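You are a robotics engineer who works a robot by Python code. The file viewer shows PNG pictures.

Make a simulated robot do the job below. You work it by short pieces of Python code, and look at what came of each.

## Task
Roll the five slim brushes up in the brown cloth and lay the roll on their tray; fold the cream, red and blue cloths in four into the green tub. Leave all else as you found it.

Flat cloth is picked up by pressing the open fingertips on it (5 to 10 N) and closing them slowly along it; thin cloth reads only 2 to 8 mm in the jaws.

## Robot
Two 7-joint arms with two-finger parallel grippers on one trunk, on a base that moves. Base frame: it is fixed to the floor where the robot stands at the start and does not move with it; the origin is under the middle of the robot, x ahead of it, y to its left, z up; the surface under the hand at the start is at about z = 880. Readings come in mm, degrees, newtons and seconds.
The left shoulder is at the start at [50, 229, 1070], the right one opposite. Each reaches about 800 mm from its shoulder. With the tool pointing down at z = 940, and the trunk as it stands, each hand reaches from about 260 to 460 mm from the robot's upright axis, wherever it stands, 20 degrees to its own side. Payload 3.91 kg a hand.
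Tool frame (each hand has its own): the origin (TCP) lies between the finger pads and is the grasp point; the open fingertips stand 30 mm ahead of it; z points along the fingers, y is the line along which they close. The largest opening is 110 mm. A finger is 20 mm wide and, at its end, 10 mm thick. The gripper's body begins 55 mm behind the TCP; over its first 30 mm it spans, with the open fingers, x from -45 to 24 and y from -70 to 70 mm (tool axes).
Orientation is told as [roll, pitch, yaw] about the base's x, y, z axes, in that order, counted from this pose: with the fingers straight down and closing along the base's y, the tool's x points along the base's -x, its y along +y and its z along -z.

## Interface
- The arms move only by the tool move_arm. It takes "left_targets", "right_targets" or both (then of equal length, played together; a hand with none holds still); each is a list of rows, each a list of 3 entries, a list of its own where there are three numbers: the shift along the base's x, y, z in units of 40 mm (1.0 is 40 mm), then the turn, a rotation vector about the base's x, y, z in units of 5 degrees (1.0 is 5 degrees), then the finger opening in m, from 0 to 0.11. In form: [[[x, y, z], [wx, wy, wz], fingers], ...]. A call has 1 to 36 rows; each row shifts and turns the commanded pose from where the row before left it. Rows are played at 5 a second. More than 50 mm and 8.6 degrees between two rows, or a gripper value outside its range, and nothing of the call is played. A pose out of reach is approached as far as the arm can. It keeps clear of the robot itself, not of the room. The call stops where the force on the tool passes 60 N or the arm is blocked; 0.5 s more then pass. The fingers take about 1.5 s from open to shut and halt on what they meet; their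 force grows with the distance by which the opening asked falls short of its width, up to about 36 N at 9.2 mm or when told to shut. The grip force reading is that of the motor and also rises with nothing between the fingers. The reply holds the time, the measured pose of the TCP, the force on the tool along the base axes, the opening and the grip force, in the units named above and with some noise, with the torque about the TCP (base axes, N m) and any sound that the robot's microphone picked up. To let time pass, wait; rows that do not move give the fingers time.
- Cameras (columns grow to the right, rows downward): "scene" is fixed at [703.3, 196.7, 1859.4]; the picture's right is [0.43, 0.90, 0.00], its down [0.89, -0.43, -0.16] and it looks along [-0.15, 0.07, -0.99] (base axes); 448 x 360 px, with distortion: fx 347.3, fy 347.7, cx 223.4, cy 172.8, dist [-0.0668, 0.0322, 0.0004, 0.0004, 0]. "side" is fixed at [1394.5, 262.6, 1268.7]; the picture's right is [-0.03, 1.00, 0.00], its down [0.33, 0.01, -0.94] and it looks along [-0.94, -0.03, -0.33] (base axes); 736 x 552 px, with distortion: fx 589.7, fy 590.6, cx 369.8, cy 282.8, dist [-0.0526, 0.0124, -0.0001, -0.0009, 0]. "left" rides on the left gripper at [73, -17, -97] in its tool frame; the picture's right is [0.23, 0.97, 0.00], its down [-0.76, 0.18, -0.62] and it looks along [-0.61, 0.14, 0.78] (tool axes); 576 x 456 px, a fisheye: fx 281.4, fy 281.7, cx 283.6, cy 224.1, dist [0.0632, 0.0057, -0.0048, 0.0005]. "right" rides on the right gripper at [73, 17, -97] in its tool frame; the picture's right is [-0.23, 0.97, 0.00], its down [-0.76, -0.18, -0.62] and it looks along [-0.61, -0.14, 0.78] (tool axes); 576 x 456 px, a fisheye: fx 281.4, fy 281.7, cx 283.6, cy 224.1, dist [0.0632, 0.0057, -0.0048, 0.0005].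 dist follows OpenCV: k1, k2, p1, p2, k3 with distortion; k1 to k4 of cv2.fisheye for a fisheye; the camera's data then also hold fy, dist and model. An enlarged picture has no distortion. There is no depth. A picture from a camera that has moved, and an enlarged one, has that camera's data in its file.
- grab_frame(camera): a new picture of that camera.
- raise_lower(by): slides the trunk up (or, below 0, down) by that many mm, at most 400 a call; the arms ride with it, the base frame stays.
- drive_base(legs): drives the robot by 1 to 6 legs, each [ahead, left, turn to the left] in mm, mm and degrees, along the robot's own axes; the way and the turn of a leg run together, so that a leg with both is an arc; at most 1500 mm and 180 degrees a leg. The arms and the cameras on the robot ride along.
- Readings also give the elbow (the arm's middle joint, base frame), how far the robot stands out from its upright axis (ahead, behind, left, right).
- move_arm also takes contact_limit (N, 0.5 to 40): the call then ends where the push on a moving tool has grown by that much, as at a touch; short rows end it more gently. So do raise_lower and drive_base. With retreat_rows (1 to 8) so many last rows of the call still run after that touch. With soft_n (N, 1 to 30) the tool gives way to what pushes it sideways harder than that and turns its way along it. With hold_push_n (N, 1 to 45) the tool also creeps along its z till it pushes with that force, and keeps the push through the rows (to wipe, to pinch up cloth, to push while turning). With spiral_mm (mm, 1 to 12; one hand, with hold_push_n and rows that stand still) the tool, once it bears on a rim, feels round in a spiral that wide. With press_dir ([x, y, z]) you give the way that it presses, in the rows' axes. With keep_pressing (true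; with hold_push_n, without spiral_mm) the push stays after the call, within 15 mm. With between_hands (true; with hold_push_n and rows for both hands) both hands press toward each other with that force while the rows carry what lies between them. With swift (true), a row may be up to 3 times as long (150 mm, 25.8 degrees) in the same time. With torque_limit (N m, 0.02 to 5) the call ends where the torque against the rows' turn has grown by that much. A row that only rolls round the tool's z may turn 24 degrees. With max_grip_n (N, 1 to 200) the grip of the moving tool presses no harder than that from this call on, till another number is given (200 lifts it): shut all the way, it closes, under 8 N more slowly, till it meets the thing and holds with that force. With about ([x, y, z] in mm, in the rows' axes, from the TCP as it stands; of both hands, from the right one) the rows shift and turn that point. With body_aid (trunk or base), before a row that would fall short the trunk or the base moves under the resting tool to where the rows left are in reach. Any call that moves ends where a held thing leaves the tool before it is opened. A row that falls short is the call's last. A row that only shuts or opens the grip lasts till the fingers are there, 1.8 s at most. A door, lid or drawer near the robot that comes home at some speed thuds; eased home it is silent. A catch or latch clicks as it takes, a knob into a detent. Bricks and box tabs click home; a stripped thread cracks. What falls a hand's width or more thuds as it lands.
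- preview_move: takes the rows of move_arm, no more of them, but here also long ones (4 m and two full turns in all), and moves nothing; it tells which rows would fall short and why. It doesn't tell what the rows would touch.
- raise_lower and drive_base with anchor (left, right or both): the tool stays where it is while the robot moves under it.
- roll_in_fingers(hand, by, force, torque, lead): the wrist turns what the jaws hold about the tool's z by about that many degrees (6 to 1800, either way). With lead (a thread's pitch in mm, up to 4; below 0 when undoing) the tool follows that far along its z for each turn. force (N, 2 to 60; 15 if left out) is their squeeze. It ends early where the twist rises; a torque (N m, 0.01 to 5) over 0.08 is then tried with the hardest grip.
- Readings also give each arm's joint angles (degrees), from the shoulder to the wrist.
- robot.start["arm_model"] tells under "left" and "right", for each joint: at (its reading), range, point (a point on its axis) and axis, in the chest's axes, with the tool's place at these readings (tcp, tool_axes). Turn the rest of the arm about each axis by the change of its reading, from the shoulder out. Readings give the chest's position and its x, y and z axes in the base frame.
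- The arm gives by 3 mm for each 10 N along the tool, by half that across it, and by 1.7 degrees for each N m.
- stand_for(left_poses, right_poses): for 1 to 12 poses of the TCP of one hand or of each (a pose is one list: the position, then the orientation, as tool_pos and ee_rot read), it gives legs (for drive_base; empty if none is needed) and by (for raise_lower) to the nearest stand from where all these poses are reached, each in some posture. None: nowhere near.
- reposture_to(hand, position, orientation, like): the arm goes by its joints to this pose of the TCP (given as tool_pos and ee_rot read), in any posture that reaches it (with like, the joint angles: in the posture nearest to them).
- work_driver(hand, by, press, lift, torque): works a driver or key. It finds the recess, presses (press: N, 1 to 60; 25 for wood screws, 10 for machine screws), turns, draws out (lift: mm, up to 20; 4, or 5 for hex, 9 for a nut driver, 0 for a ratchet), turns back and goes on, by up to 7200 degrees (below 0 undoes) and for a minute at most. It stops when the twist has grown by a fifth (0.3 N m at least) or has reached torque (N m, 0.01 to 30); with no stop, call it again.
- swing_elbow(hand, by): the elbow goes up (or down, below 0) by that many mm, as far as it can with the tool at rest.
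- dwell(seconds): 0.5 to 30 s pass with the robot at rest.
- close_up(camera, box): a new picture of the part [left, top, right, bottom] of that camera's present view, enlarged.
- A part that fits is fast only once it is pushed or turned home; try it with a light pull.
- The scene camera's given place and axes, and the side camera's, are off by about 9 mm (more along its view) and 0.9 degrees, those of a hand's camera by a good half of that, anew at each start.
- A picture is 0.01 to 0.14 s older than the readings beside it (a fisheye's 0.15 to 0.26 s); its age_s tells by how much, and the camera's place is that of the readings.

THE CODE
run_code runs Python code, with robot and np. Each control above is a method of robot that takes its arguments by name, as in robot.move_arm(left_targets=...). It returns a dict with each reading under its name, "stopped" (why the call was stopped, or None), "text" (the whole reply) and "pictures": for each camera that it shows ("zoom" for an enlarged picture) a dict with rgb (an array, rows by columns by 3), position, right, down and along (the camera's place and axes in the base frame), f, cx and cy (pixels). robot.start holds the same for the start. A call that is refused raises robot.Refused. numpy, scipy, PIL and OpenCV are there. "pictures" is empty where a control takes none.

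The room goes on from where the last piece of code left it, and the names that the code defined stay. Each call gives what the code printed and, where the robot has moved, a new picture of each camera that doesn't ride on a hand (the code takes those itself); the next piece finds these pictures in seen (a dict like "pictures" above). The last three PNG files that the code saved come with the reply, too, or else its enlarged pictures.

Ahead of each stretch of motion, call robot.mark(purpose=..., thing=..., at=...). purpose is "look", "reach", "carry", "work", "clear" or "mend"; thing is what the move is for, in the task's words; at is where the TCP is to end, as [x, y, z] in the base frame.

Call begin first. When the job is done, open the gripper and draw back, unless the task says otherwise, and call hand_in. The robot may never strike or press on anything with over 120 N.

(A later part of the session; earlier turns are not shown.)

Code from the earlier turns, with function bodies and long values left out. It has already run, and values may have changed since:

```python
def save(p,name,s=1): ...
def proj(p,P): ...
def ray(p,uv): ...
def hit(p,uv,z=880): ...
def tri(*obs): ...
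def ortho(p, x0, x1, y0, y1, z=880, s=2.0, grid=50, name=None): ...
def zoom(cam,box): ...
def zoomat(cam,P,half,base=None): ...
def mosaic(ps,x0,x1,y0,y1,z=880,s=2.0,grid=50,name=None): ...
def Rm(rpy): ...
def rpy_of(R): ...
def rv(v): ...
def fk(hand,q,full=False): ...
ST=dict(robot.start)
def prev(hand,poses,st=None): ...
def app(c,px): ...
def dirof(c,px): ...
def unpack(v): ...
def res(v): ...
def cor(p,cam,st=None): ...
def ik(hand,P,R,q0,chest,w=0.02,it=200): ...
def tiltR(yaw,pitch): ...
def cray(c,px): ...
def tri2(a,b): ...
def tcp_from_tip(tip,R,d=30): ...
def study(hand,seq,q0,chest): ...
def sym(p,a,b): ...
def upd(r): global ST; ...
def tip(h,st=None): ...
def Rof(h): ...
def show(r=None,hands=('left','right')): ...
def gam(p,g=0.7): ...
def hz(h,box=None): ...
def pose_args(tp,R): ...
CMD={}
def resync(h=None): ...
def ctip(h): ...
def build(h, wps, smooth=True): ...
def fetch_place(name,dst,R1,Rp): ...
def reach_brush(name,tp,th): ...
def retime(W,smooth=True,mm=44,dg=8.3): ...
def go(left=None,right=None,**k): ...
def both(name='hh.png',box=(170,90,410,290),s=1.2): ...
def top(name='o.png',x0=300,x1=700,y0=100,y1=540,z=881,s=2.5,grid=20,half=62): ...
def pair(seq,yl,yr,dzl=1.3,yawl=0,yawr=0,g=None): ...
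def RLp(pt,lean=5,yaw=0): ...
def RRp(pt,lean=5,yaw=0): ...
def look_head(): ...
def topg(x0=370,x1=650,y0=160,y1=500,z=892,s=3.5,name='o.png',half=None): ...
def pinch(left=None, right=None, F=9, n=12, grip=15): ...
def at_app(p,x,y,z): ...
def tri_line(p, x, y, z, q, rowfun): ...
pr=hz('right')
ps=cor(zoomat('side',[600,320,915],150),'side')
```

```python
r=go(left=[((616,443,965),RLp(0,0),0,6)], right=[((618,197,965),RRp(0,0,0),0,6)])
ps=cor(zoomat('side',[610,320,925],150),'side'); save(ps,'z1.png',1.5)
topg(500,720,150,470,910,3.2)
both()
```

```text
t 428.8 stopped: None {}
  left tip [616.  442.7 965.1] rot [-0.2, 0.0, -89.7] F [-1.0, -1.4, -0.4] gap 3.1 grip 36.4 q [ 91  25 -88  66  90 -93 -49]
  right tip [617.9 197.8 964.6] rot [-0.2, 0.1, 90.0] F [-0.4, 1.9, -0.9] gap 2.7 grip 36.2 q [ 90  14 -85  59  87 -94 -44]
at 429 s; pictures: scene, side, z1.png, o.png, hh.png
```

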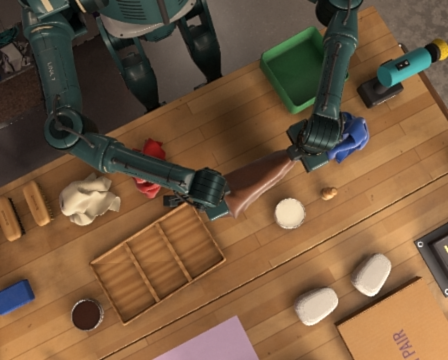

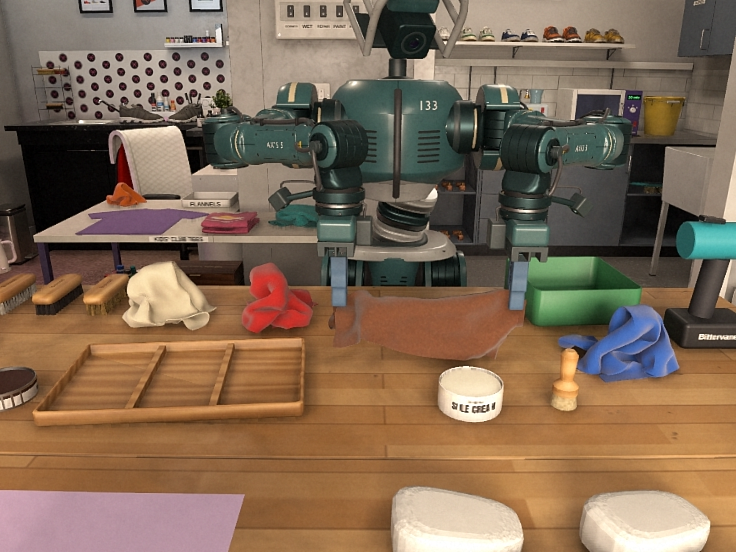

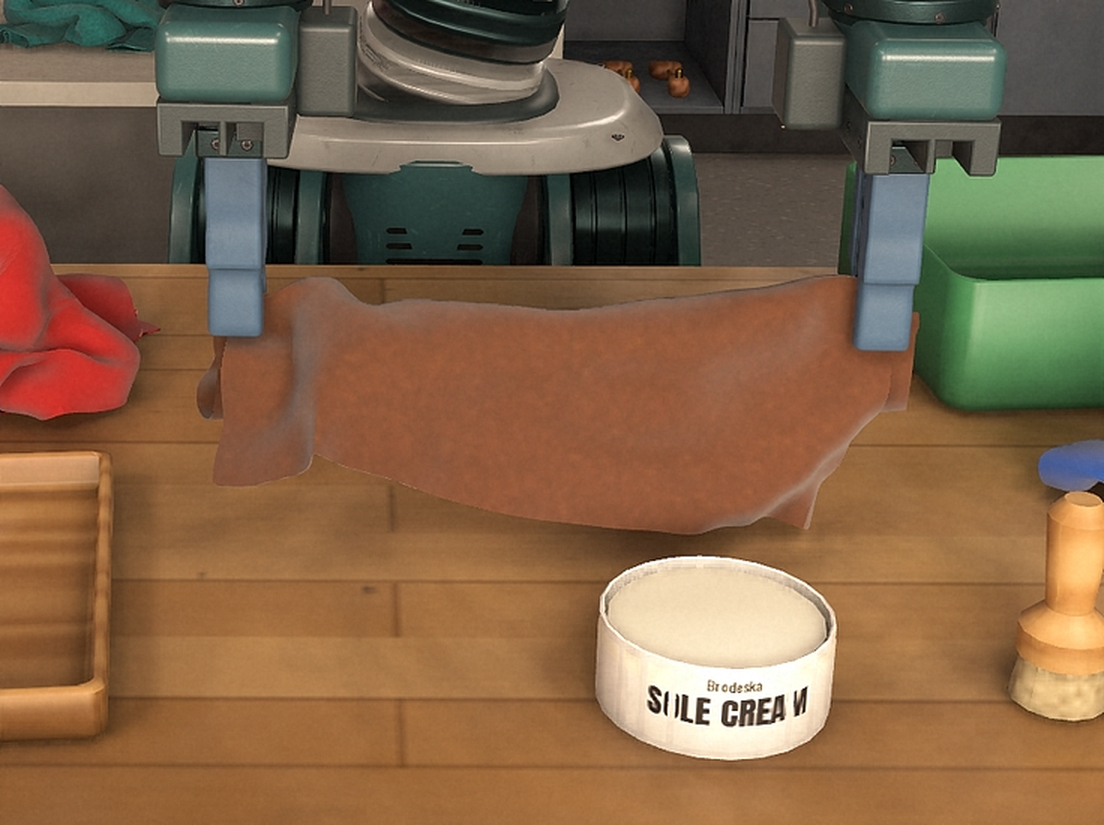

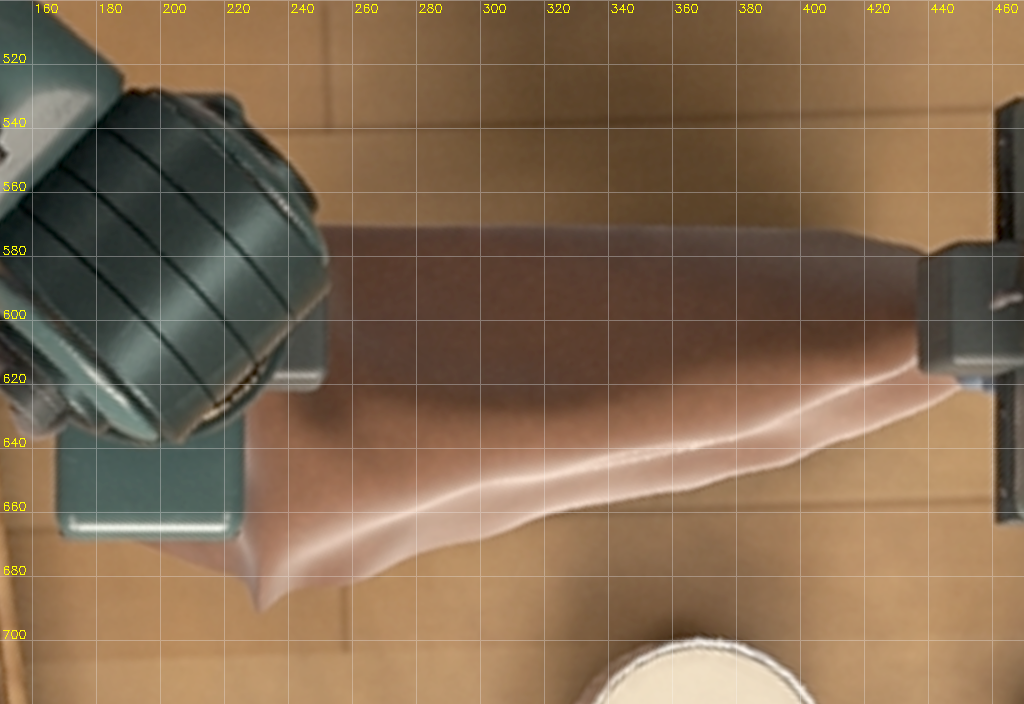

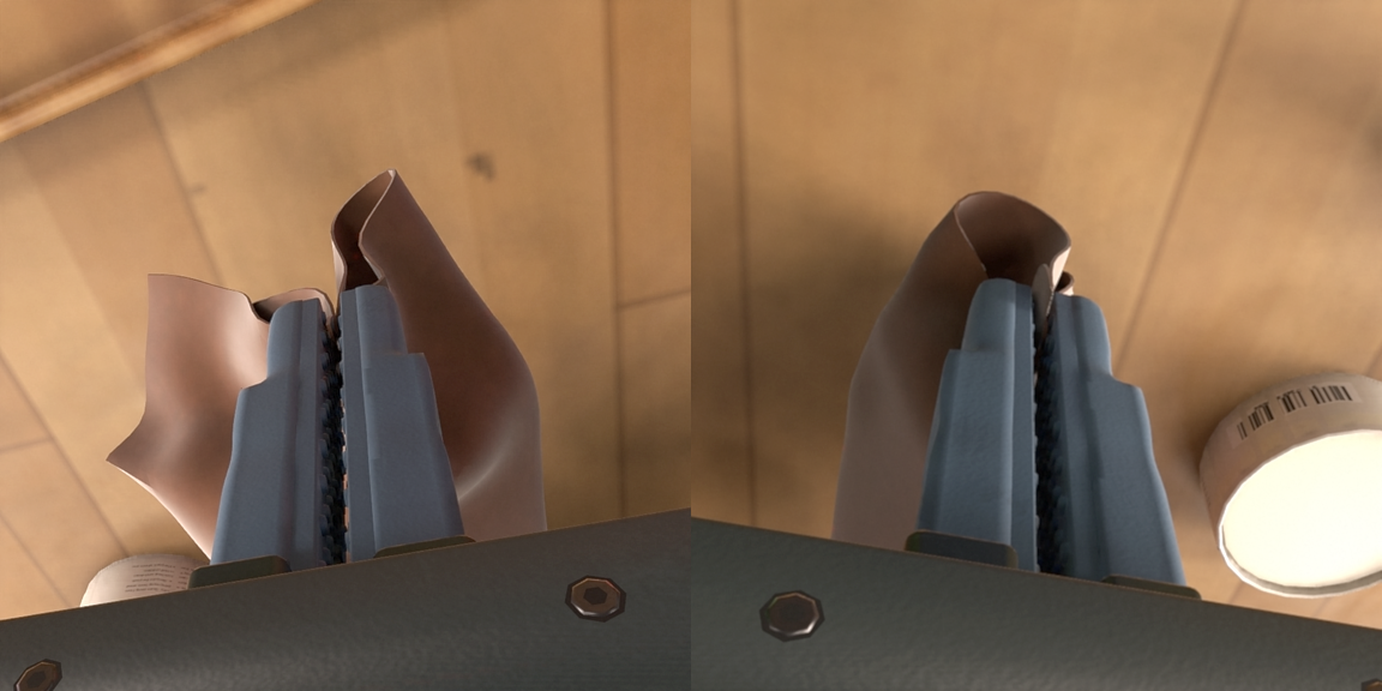

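```python
robot.mark(purpose="mend", thing="brush roll: set it down to gather the front brush head in", at=[560,322,930])
r=go(left=[((590,442,950),RLp(0,0),0,4),((560,441,928),RLp(0,0),0,4),((556,440,903),RLp(0,0),0,4)],
     right=[((590,198,950),RRp(0,0,0),0,4),((560,199,928),RRp(0,0,0),0,4),((562,198,895),RRp(0,0,0),0,4)])
ps=cor(zoomat('side',[570,320,905],150),'side'); save(ps,'z1.png',1.5)
topg(480,700,150,470,890,3.2)
both()
```

```text
t 431.8 stopped: None {}
  left tip [556.3 439.7 902.7] rot [-0.3, 0.1, -89.7] F [-0.8, 0.1, 0.5] gap 3.1 grip 35.9 q [ 85  33 -90  85  86 -87 -38]
  right tip [561.7 199.3 894.2] rot [-0.1, 0.1, 89.9] F [-0.3, 0.3, -0.2] gap 2.7 grip 35.6 q [ 82  21 -87  78  82 -88 -33]
at 432 s; pictures: scene, side, z1.png, o.png, hh.png
```

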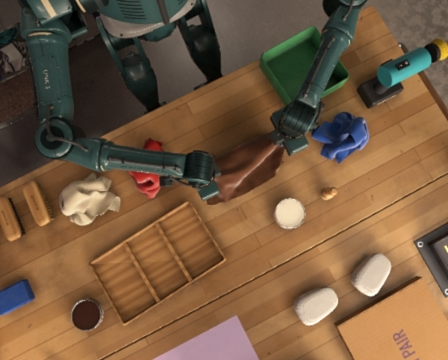

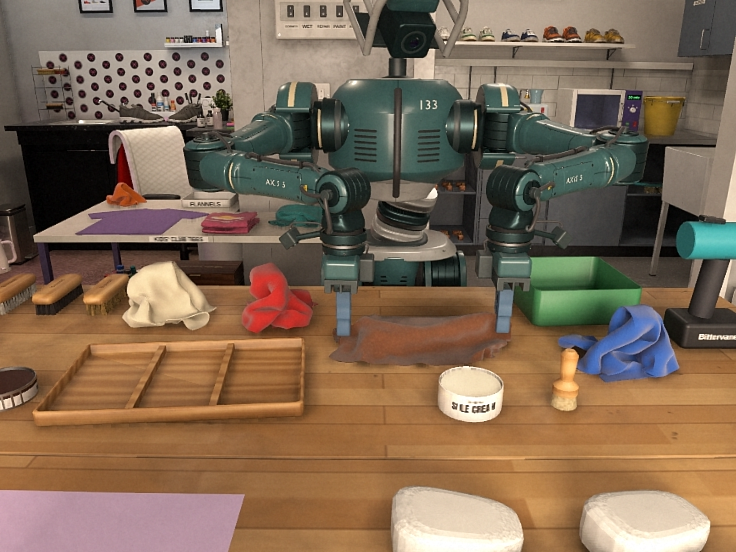

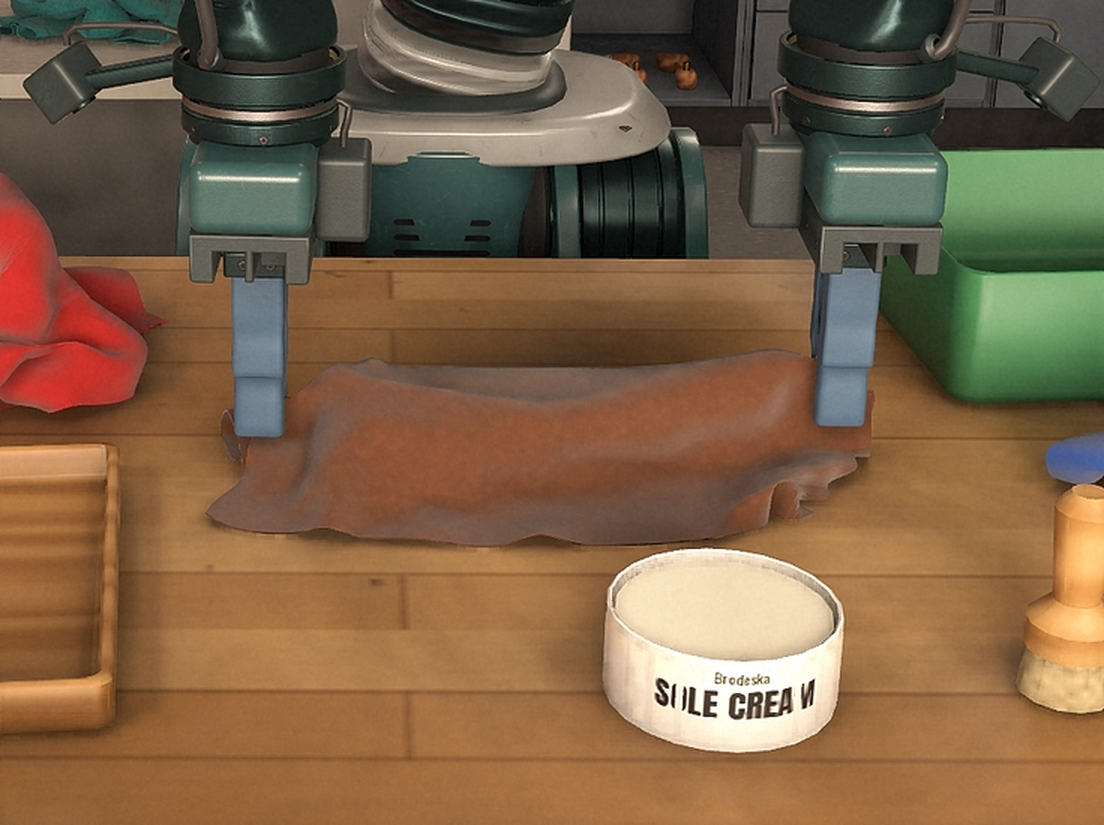

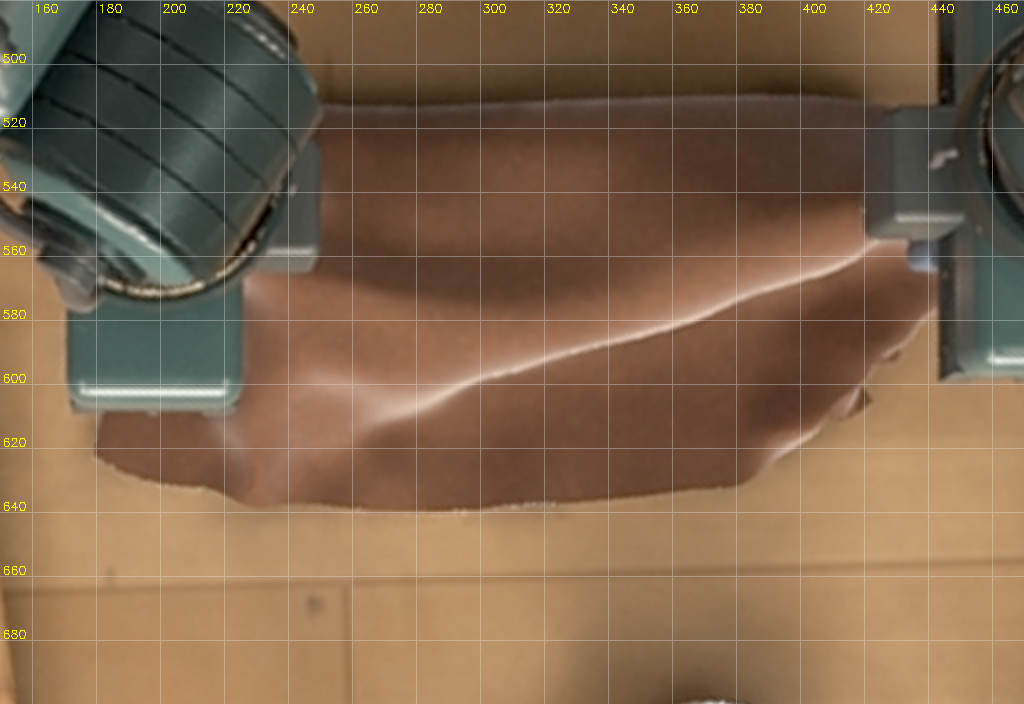

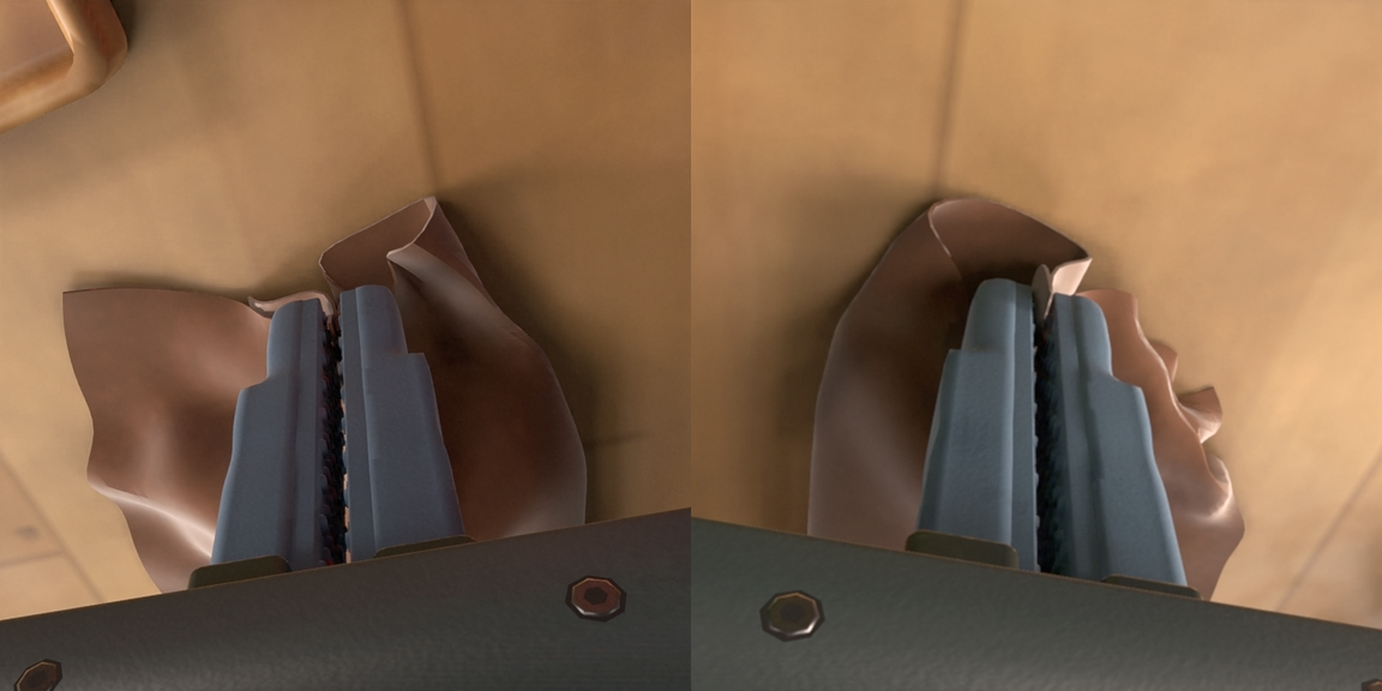

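```python
robot.mark(purpose="mend", thing="brown cloth: tail's right corner", at=[605,195,950])
r=go(right=[((566,197,892),RRp(0,0,0),24,3),((570,195,925),RRp(0,0,0),34,3),((603,195,922),RRp(0,0,0),36,3)])
ps=cor(zoomat('side',[580,240,905],100),'side'); save(ps,'z1.png',1.5)
pr=hz('right'); mosaic([pr],500,680,150,290,882,5.5,10,'m1.png')
save(pr,'z2.png',1.6)
```

```text
t 434.1 stopped: None {}
  right tip [603.3 195.3 922.1] rot [-0.1, 0.1, 89.9] F [-0.2, 0.2, -0.3] gap 34.2 grip 0.0 q [ 85  16 -86  65  85 -90 -41]
at 434 s; pictures: scene, side, z1.png, m1.png, z2.png
```

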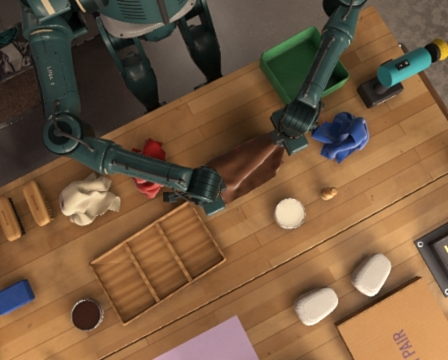

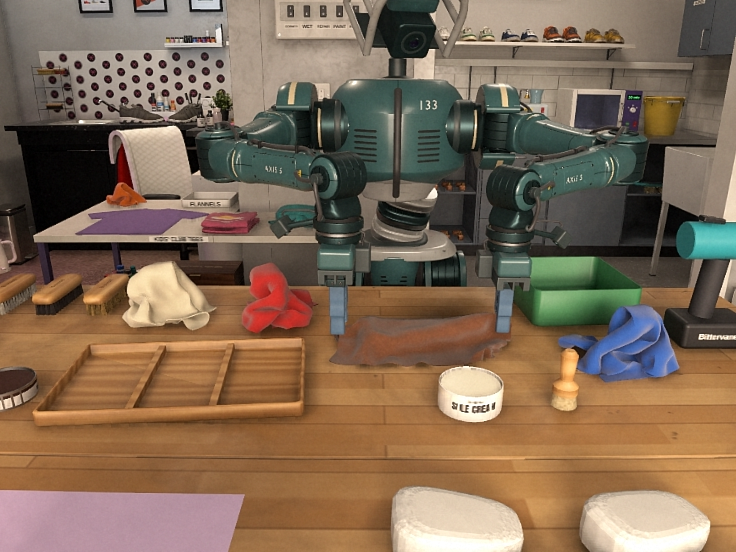

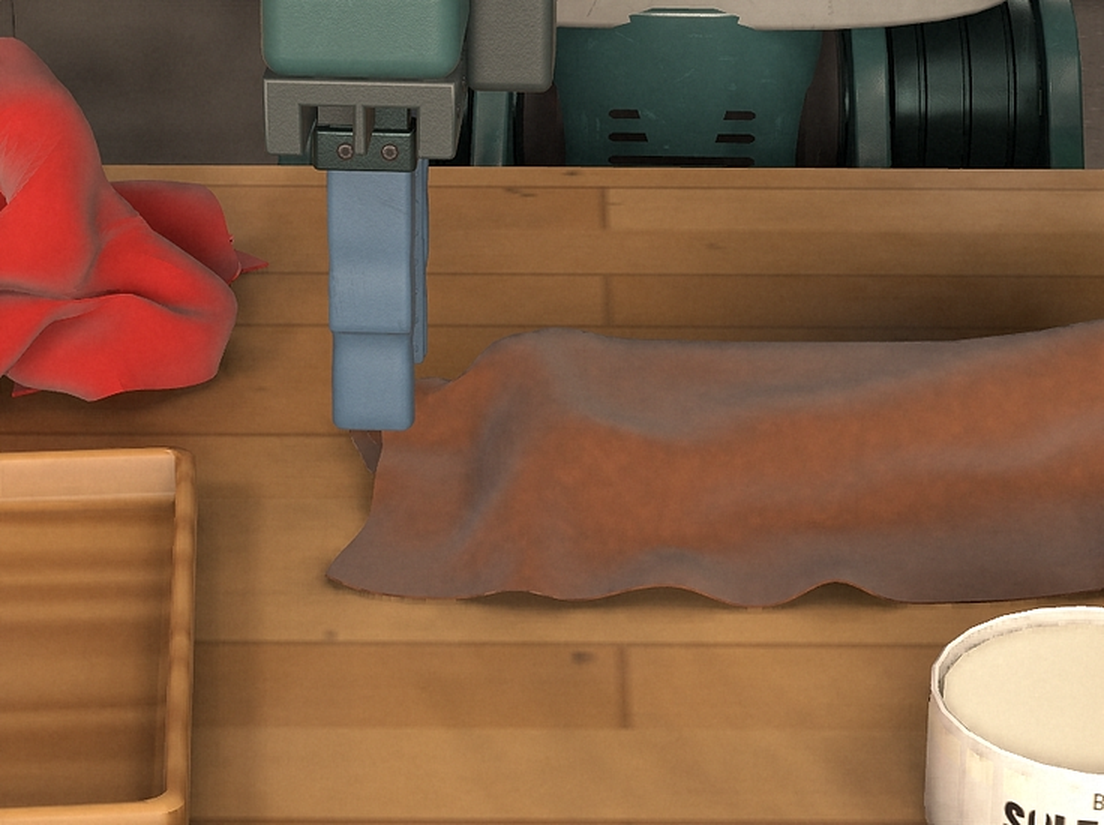

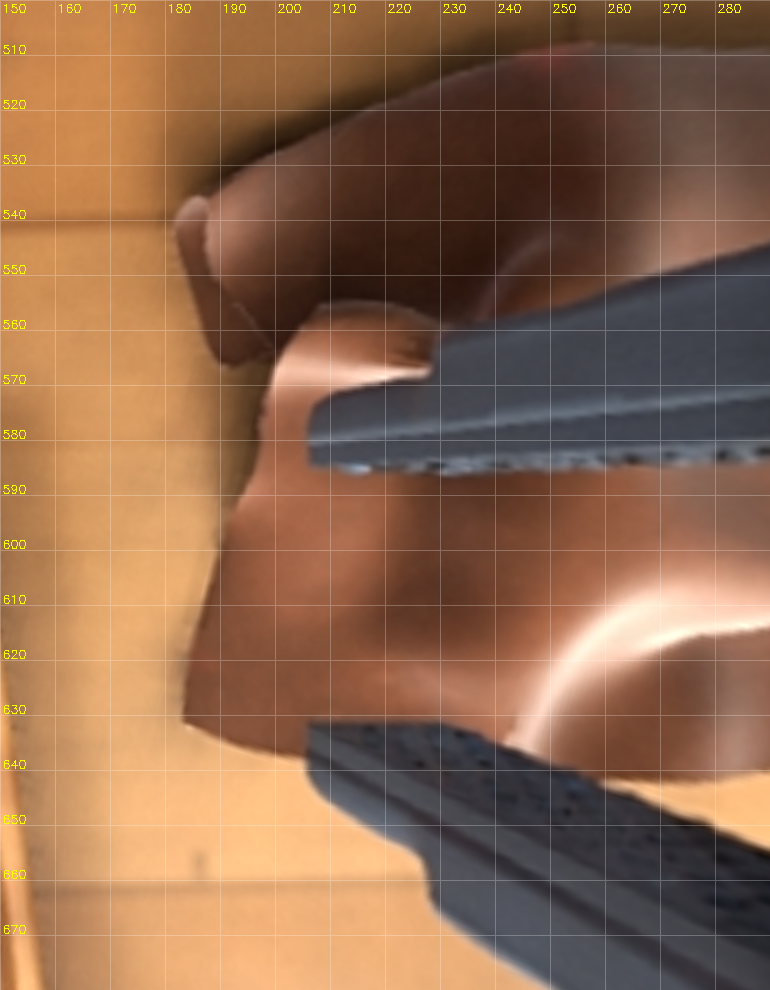

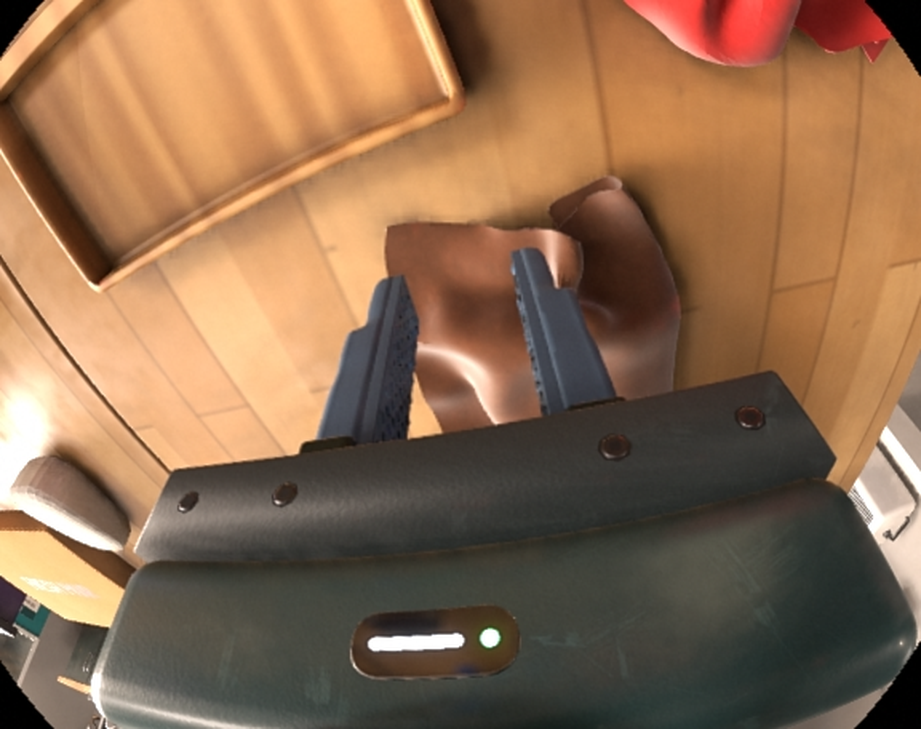

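```python
pinch(right=((607,201),RRp(0,0),36,(-13,0)), F=9)
resync('right'); CMD['right'][2]=0
robot.mark(purpose="mend", thing="brown cloth: turn the tail back from the heads", at=[500,215,1020])
r=go(right=[((594,201,915),RRp(0,0),0,3),((565,206,965),RRp(0,0),0,4),((505,214,992),RRp(-5,0),0,5)])
ps=cor(zoomat('side',[560,300,915],140),'side'); save(ps,'z1.png',1.5)
topg(460,680,150,470,890,3.2)
```

```text
t 439.3 stopped: None {}
  right tip [594.2 202.6 880. ] rot [-0.1, -0.1, 90.1] F [0.4, -0.4, 8.0] gap 0.0 grip 28.1 q [ 81  16 -87  66  82 -87 -40]
t 442.0 stopped: None {}
  right tip [504.3 212.6 986.7] rot [-5.2, 0.1, 90.0] F [0.0, -0.2, -0.3] gap 0.0 grip 27.5 q [ 89  25 -82  98  85 -96 -18]
at 442 s; pictures: scene, side, z1.png, o.png
```

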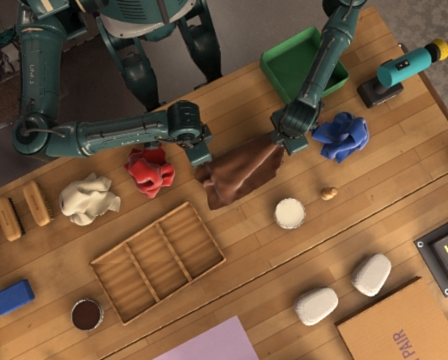

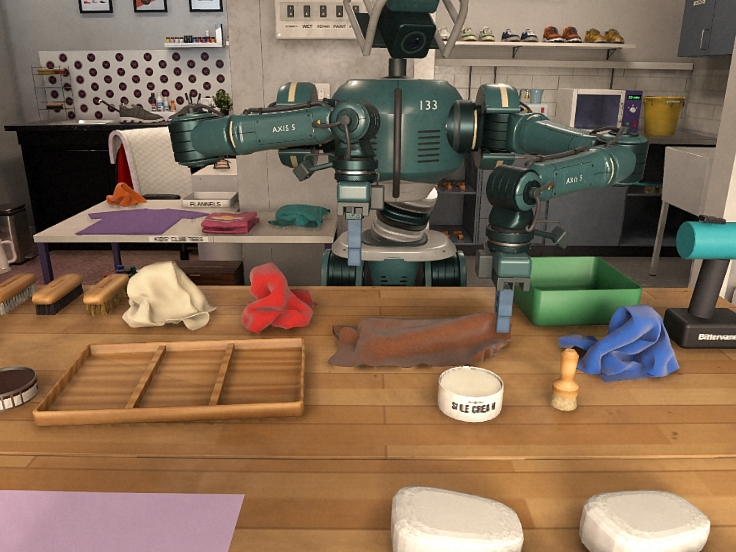

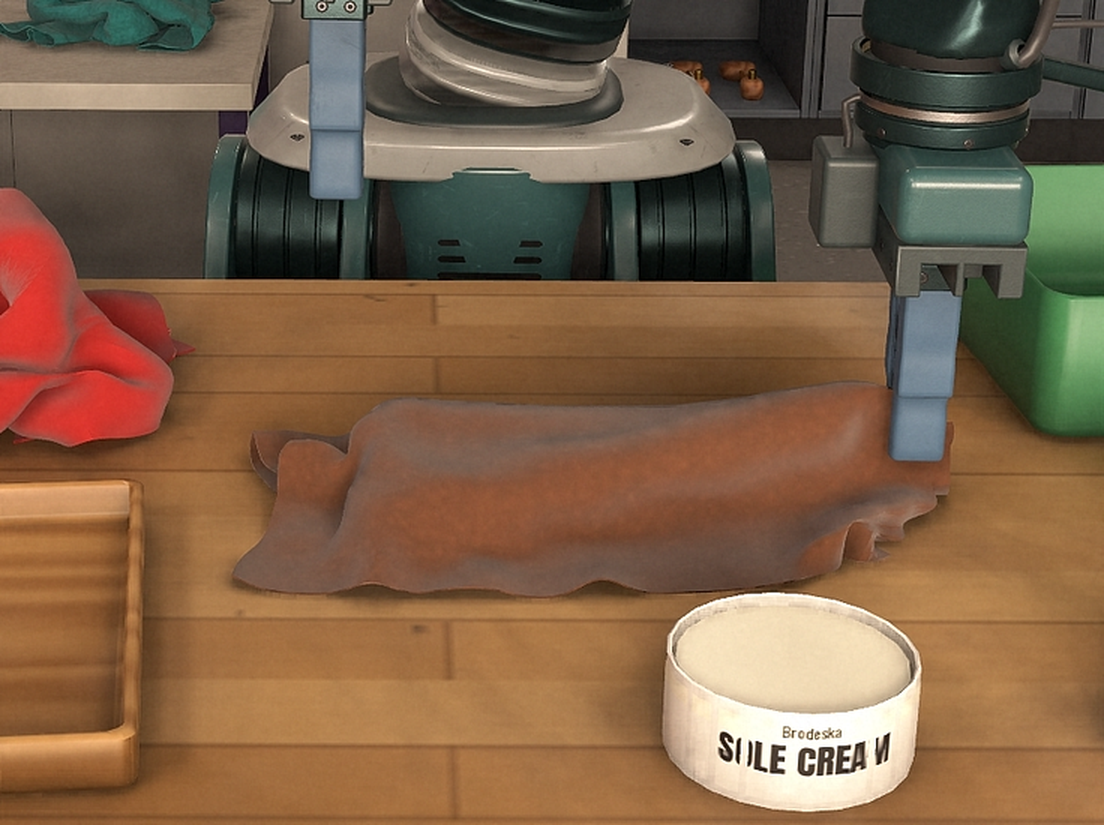

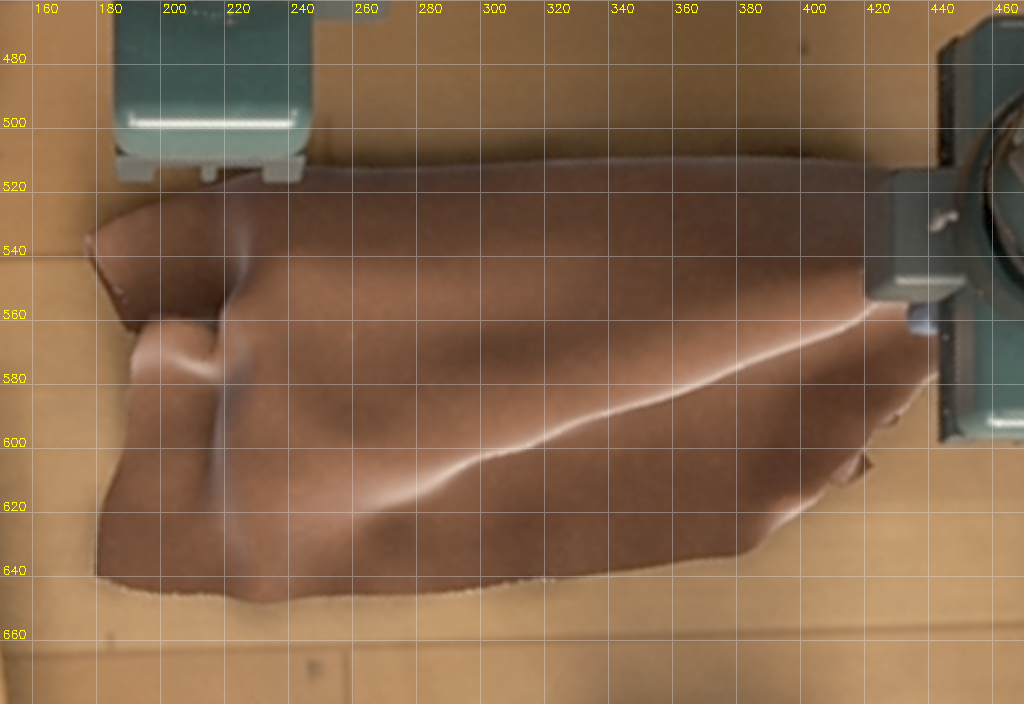

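```python
resync('right'); CMD['right'][2]=0
robot.mark(purpose="mend", thing="brown cloth: tail's right corner", at=[610,198,911])
r=go(right=[((575,203,945),RRp(0,0),48,4),((610,198,905),RRp(0,0),48,4)],quiet=True)
pinch(right=((610,198),RRp(0,0),48,(-10,0)), F=9)
resync('right'); CMD['right'][2]=0
if ST['right_finger_gap']>1:
    robot.mark(purpose="mend", thing="brown cloth: turn the tail back from the heads", at=[500,215,1020])
    r=go(right=[((598,200,915),RRp(0,0),0,3),((565,206,965),RRp(0,0),0,4),((505,214,992),RRp(-5,0),0,5)])
ps=cor(zoomat('side',[560,300,915],140),'side'); save(ps,'z1.png',1.5)
topg(460,680,150,470,890,3.2)
```

```text
t 457.3 stopped: None {}
  right tip [601.3 199.1 879.9] rot [-0.2, -0.2, 90.3] F [0.5, 0.7, 8.5] gap 2.0 grip 36.4 q [ 80  16 -86  64  81 -87 -42]
t 460.3 stopped: None {}
  right tip [504.  212.2 986.8] rot [-4.7, 0.2, 89.7] F [0.1, 0.3, -1.1] gap 2.0 grip 35.6 q [ 89  25 -81  98  85 -97 -18]
at 461 s; pictures: scene, side, z1.png, o.png
```

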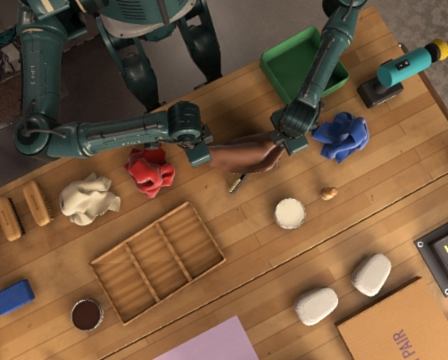

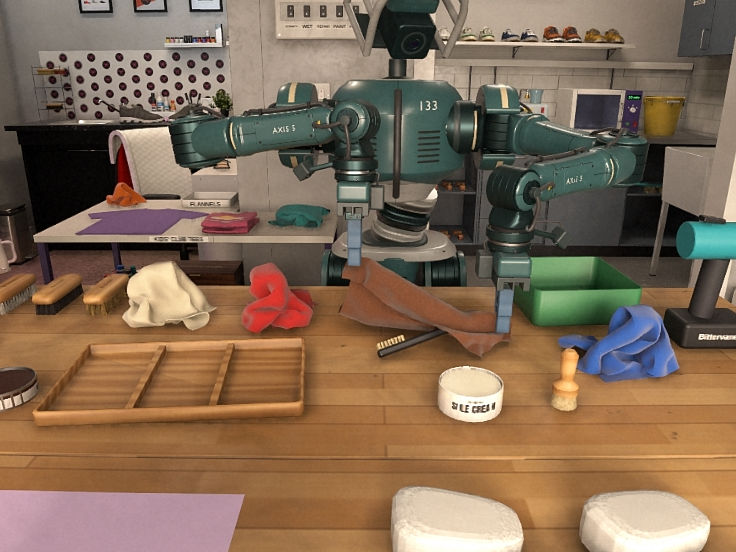

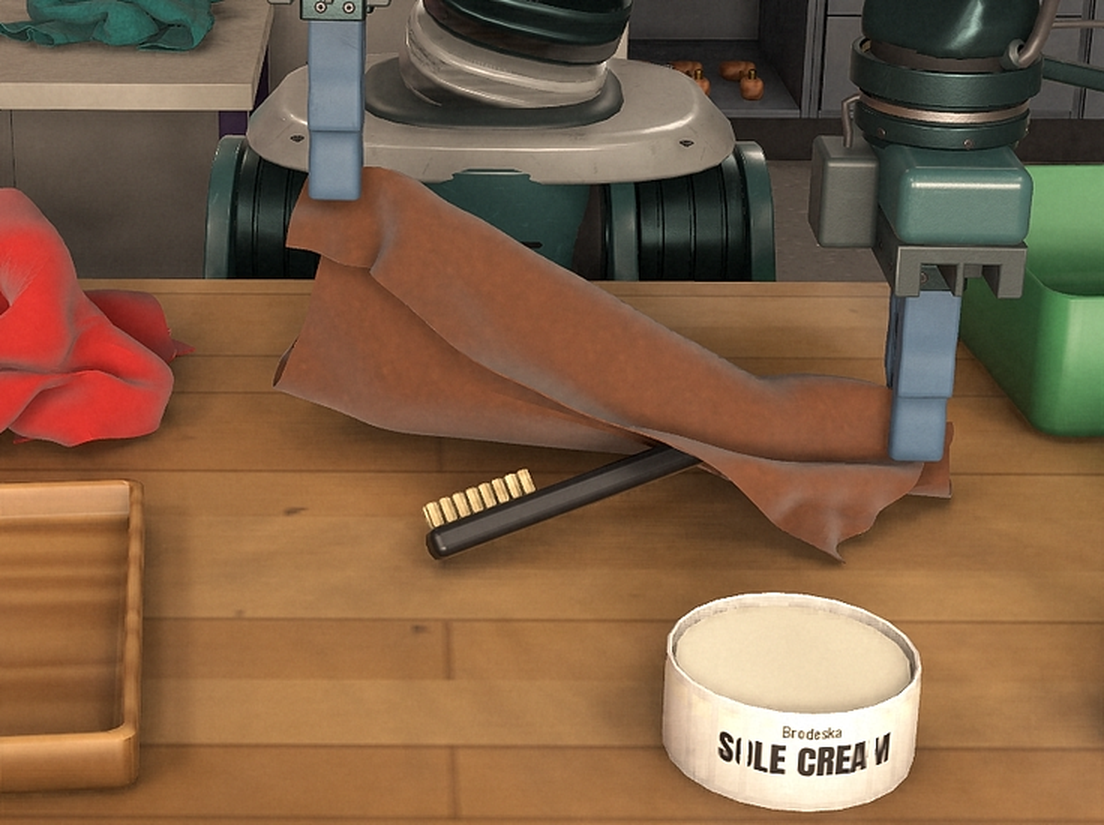

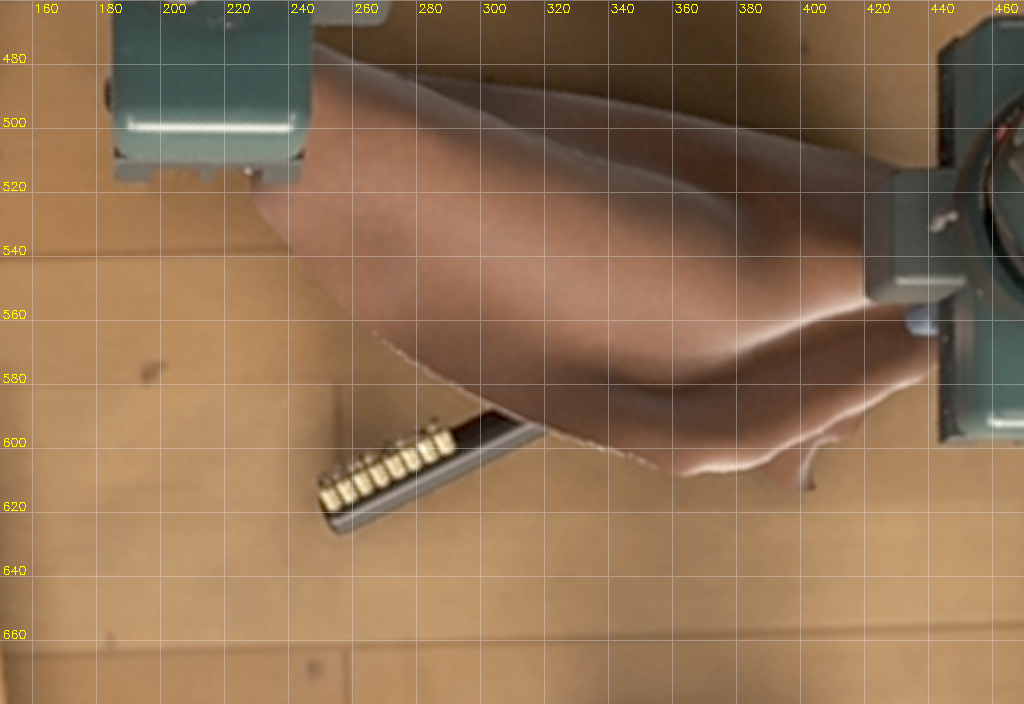

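```python
save(cor(zoomat('side',[510,225,950],60),'side'),'z1.png',1.4)
save(hz('right',[150,60,420,300]),'z2.png',1.6)
both()
```

```text
at 461 s; pictures: z1.png, z2.png, hh.png
```

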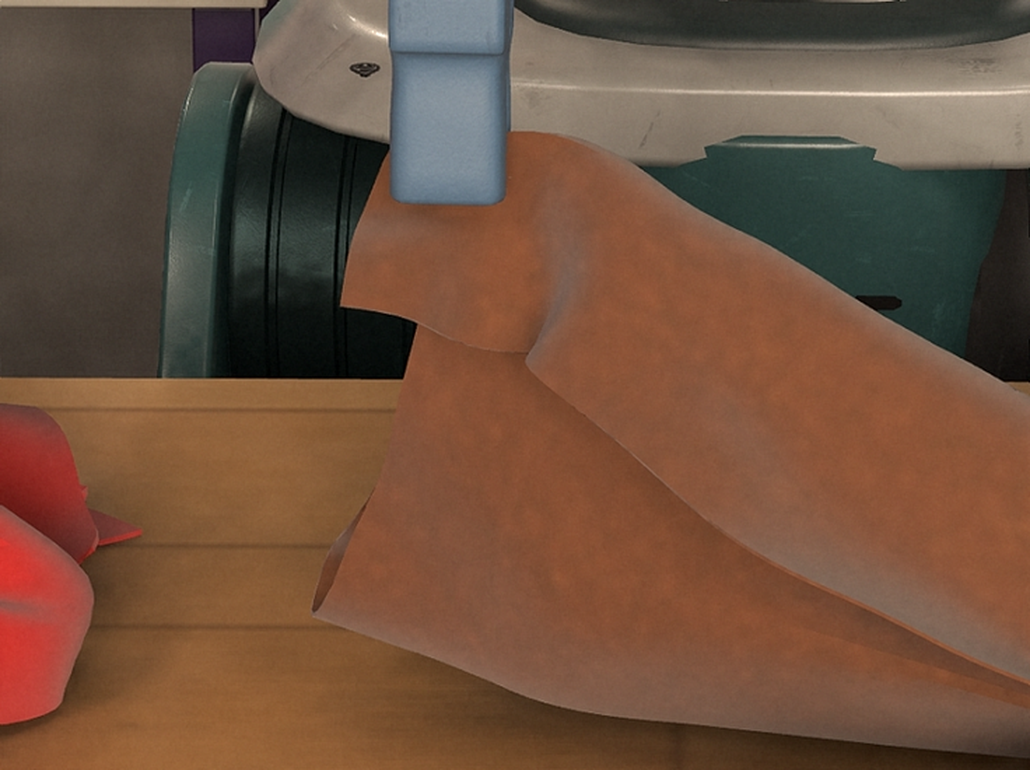

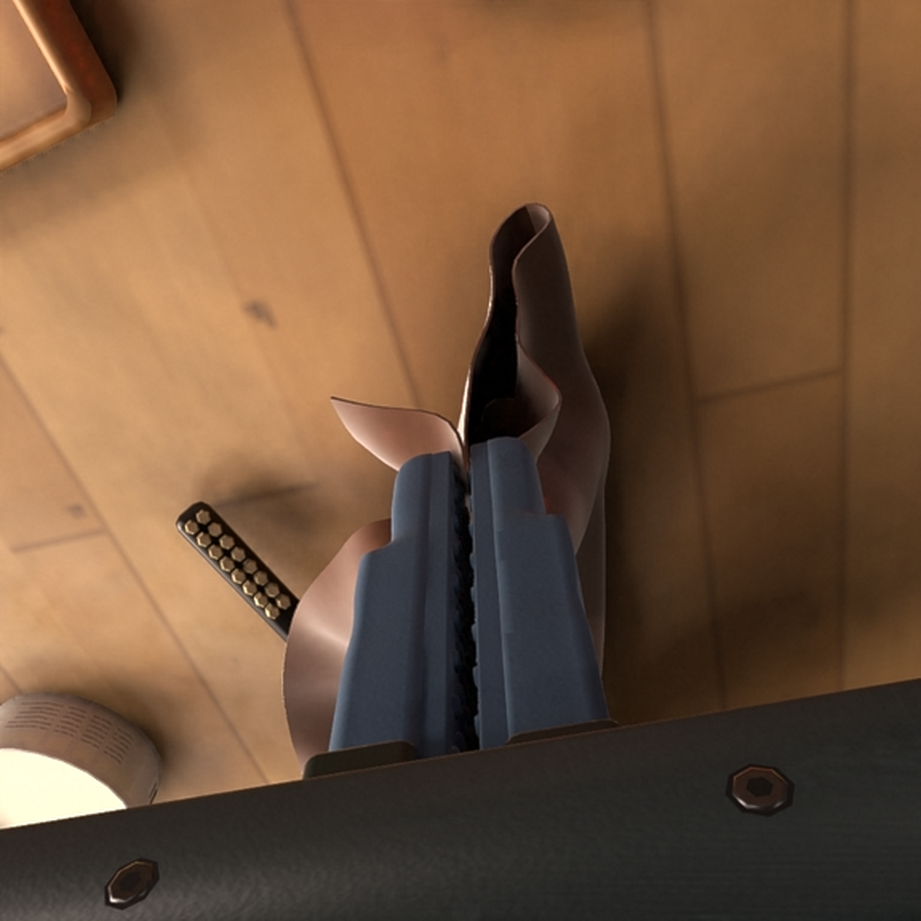

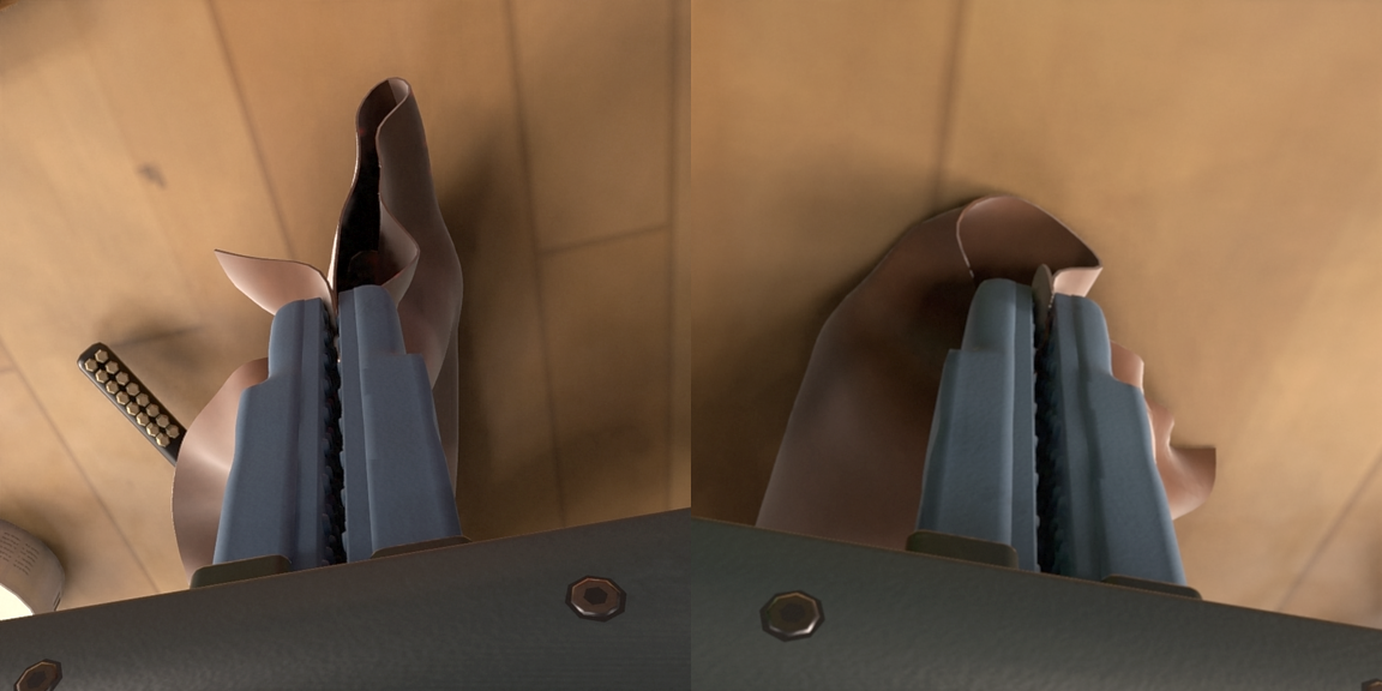

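```python
import inspect
print(tip('left'), tip('right'), ST['left_finger_gap'], ST['right_finger_gap'])
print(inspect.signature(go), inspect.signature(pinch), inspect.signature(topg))
topg(420,720,130,530,885,2.5)
save(cor(zoomat('side',[560,320,920],190),'side'),'z1.png',1.5)
both()
```

```text
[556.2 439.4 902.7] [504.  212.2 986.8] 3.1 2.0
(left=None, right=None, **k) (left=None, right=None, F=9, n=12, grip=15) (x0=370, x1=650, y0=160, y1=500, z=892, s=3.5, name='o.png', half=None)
at 461 s; pictures: o.png, z1.png, hh.png
```

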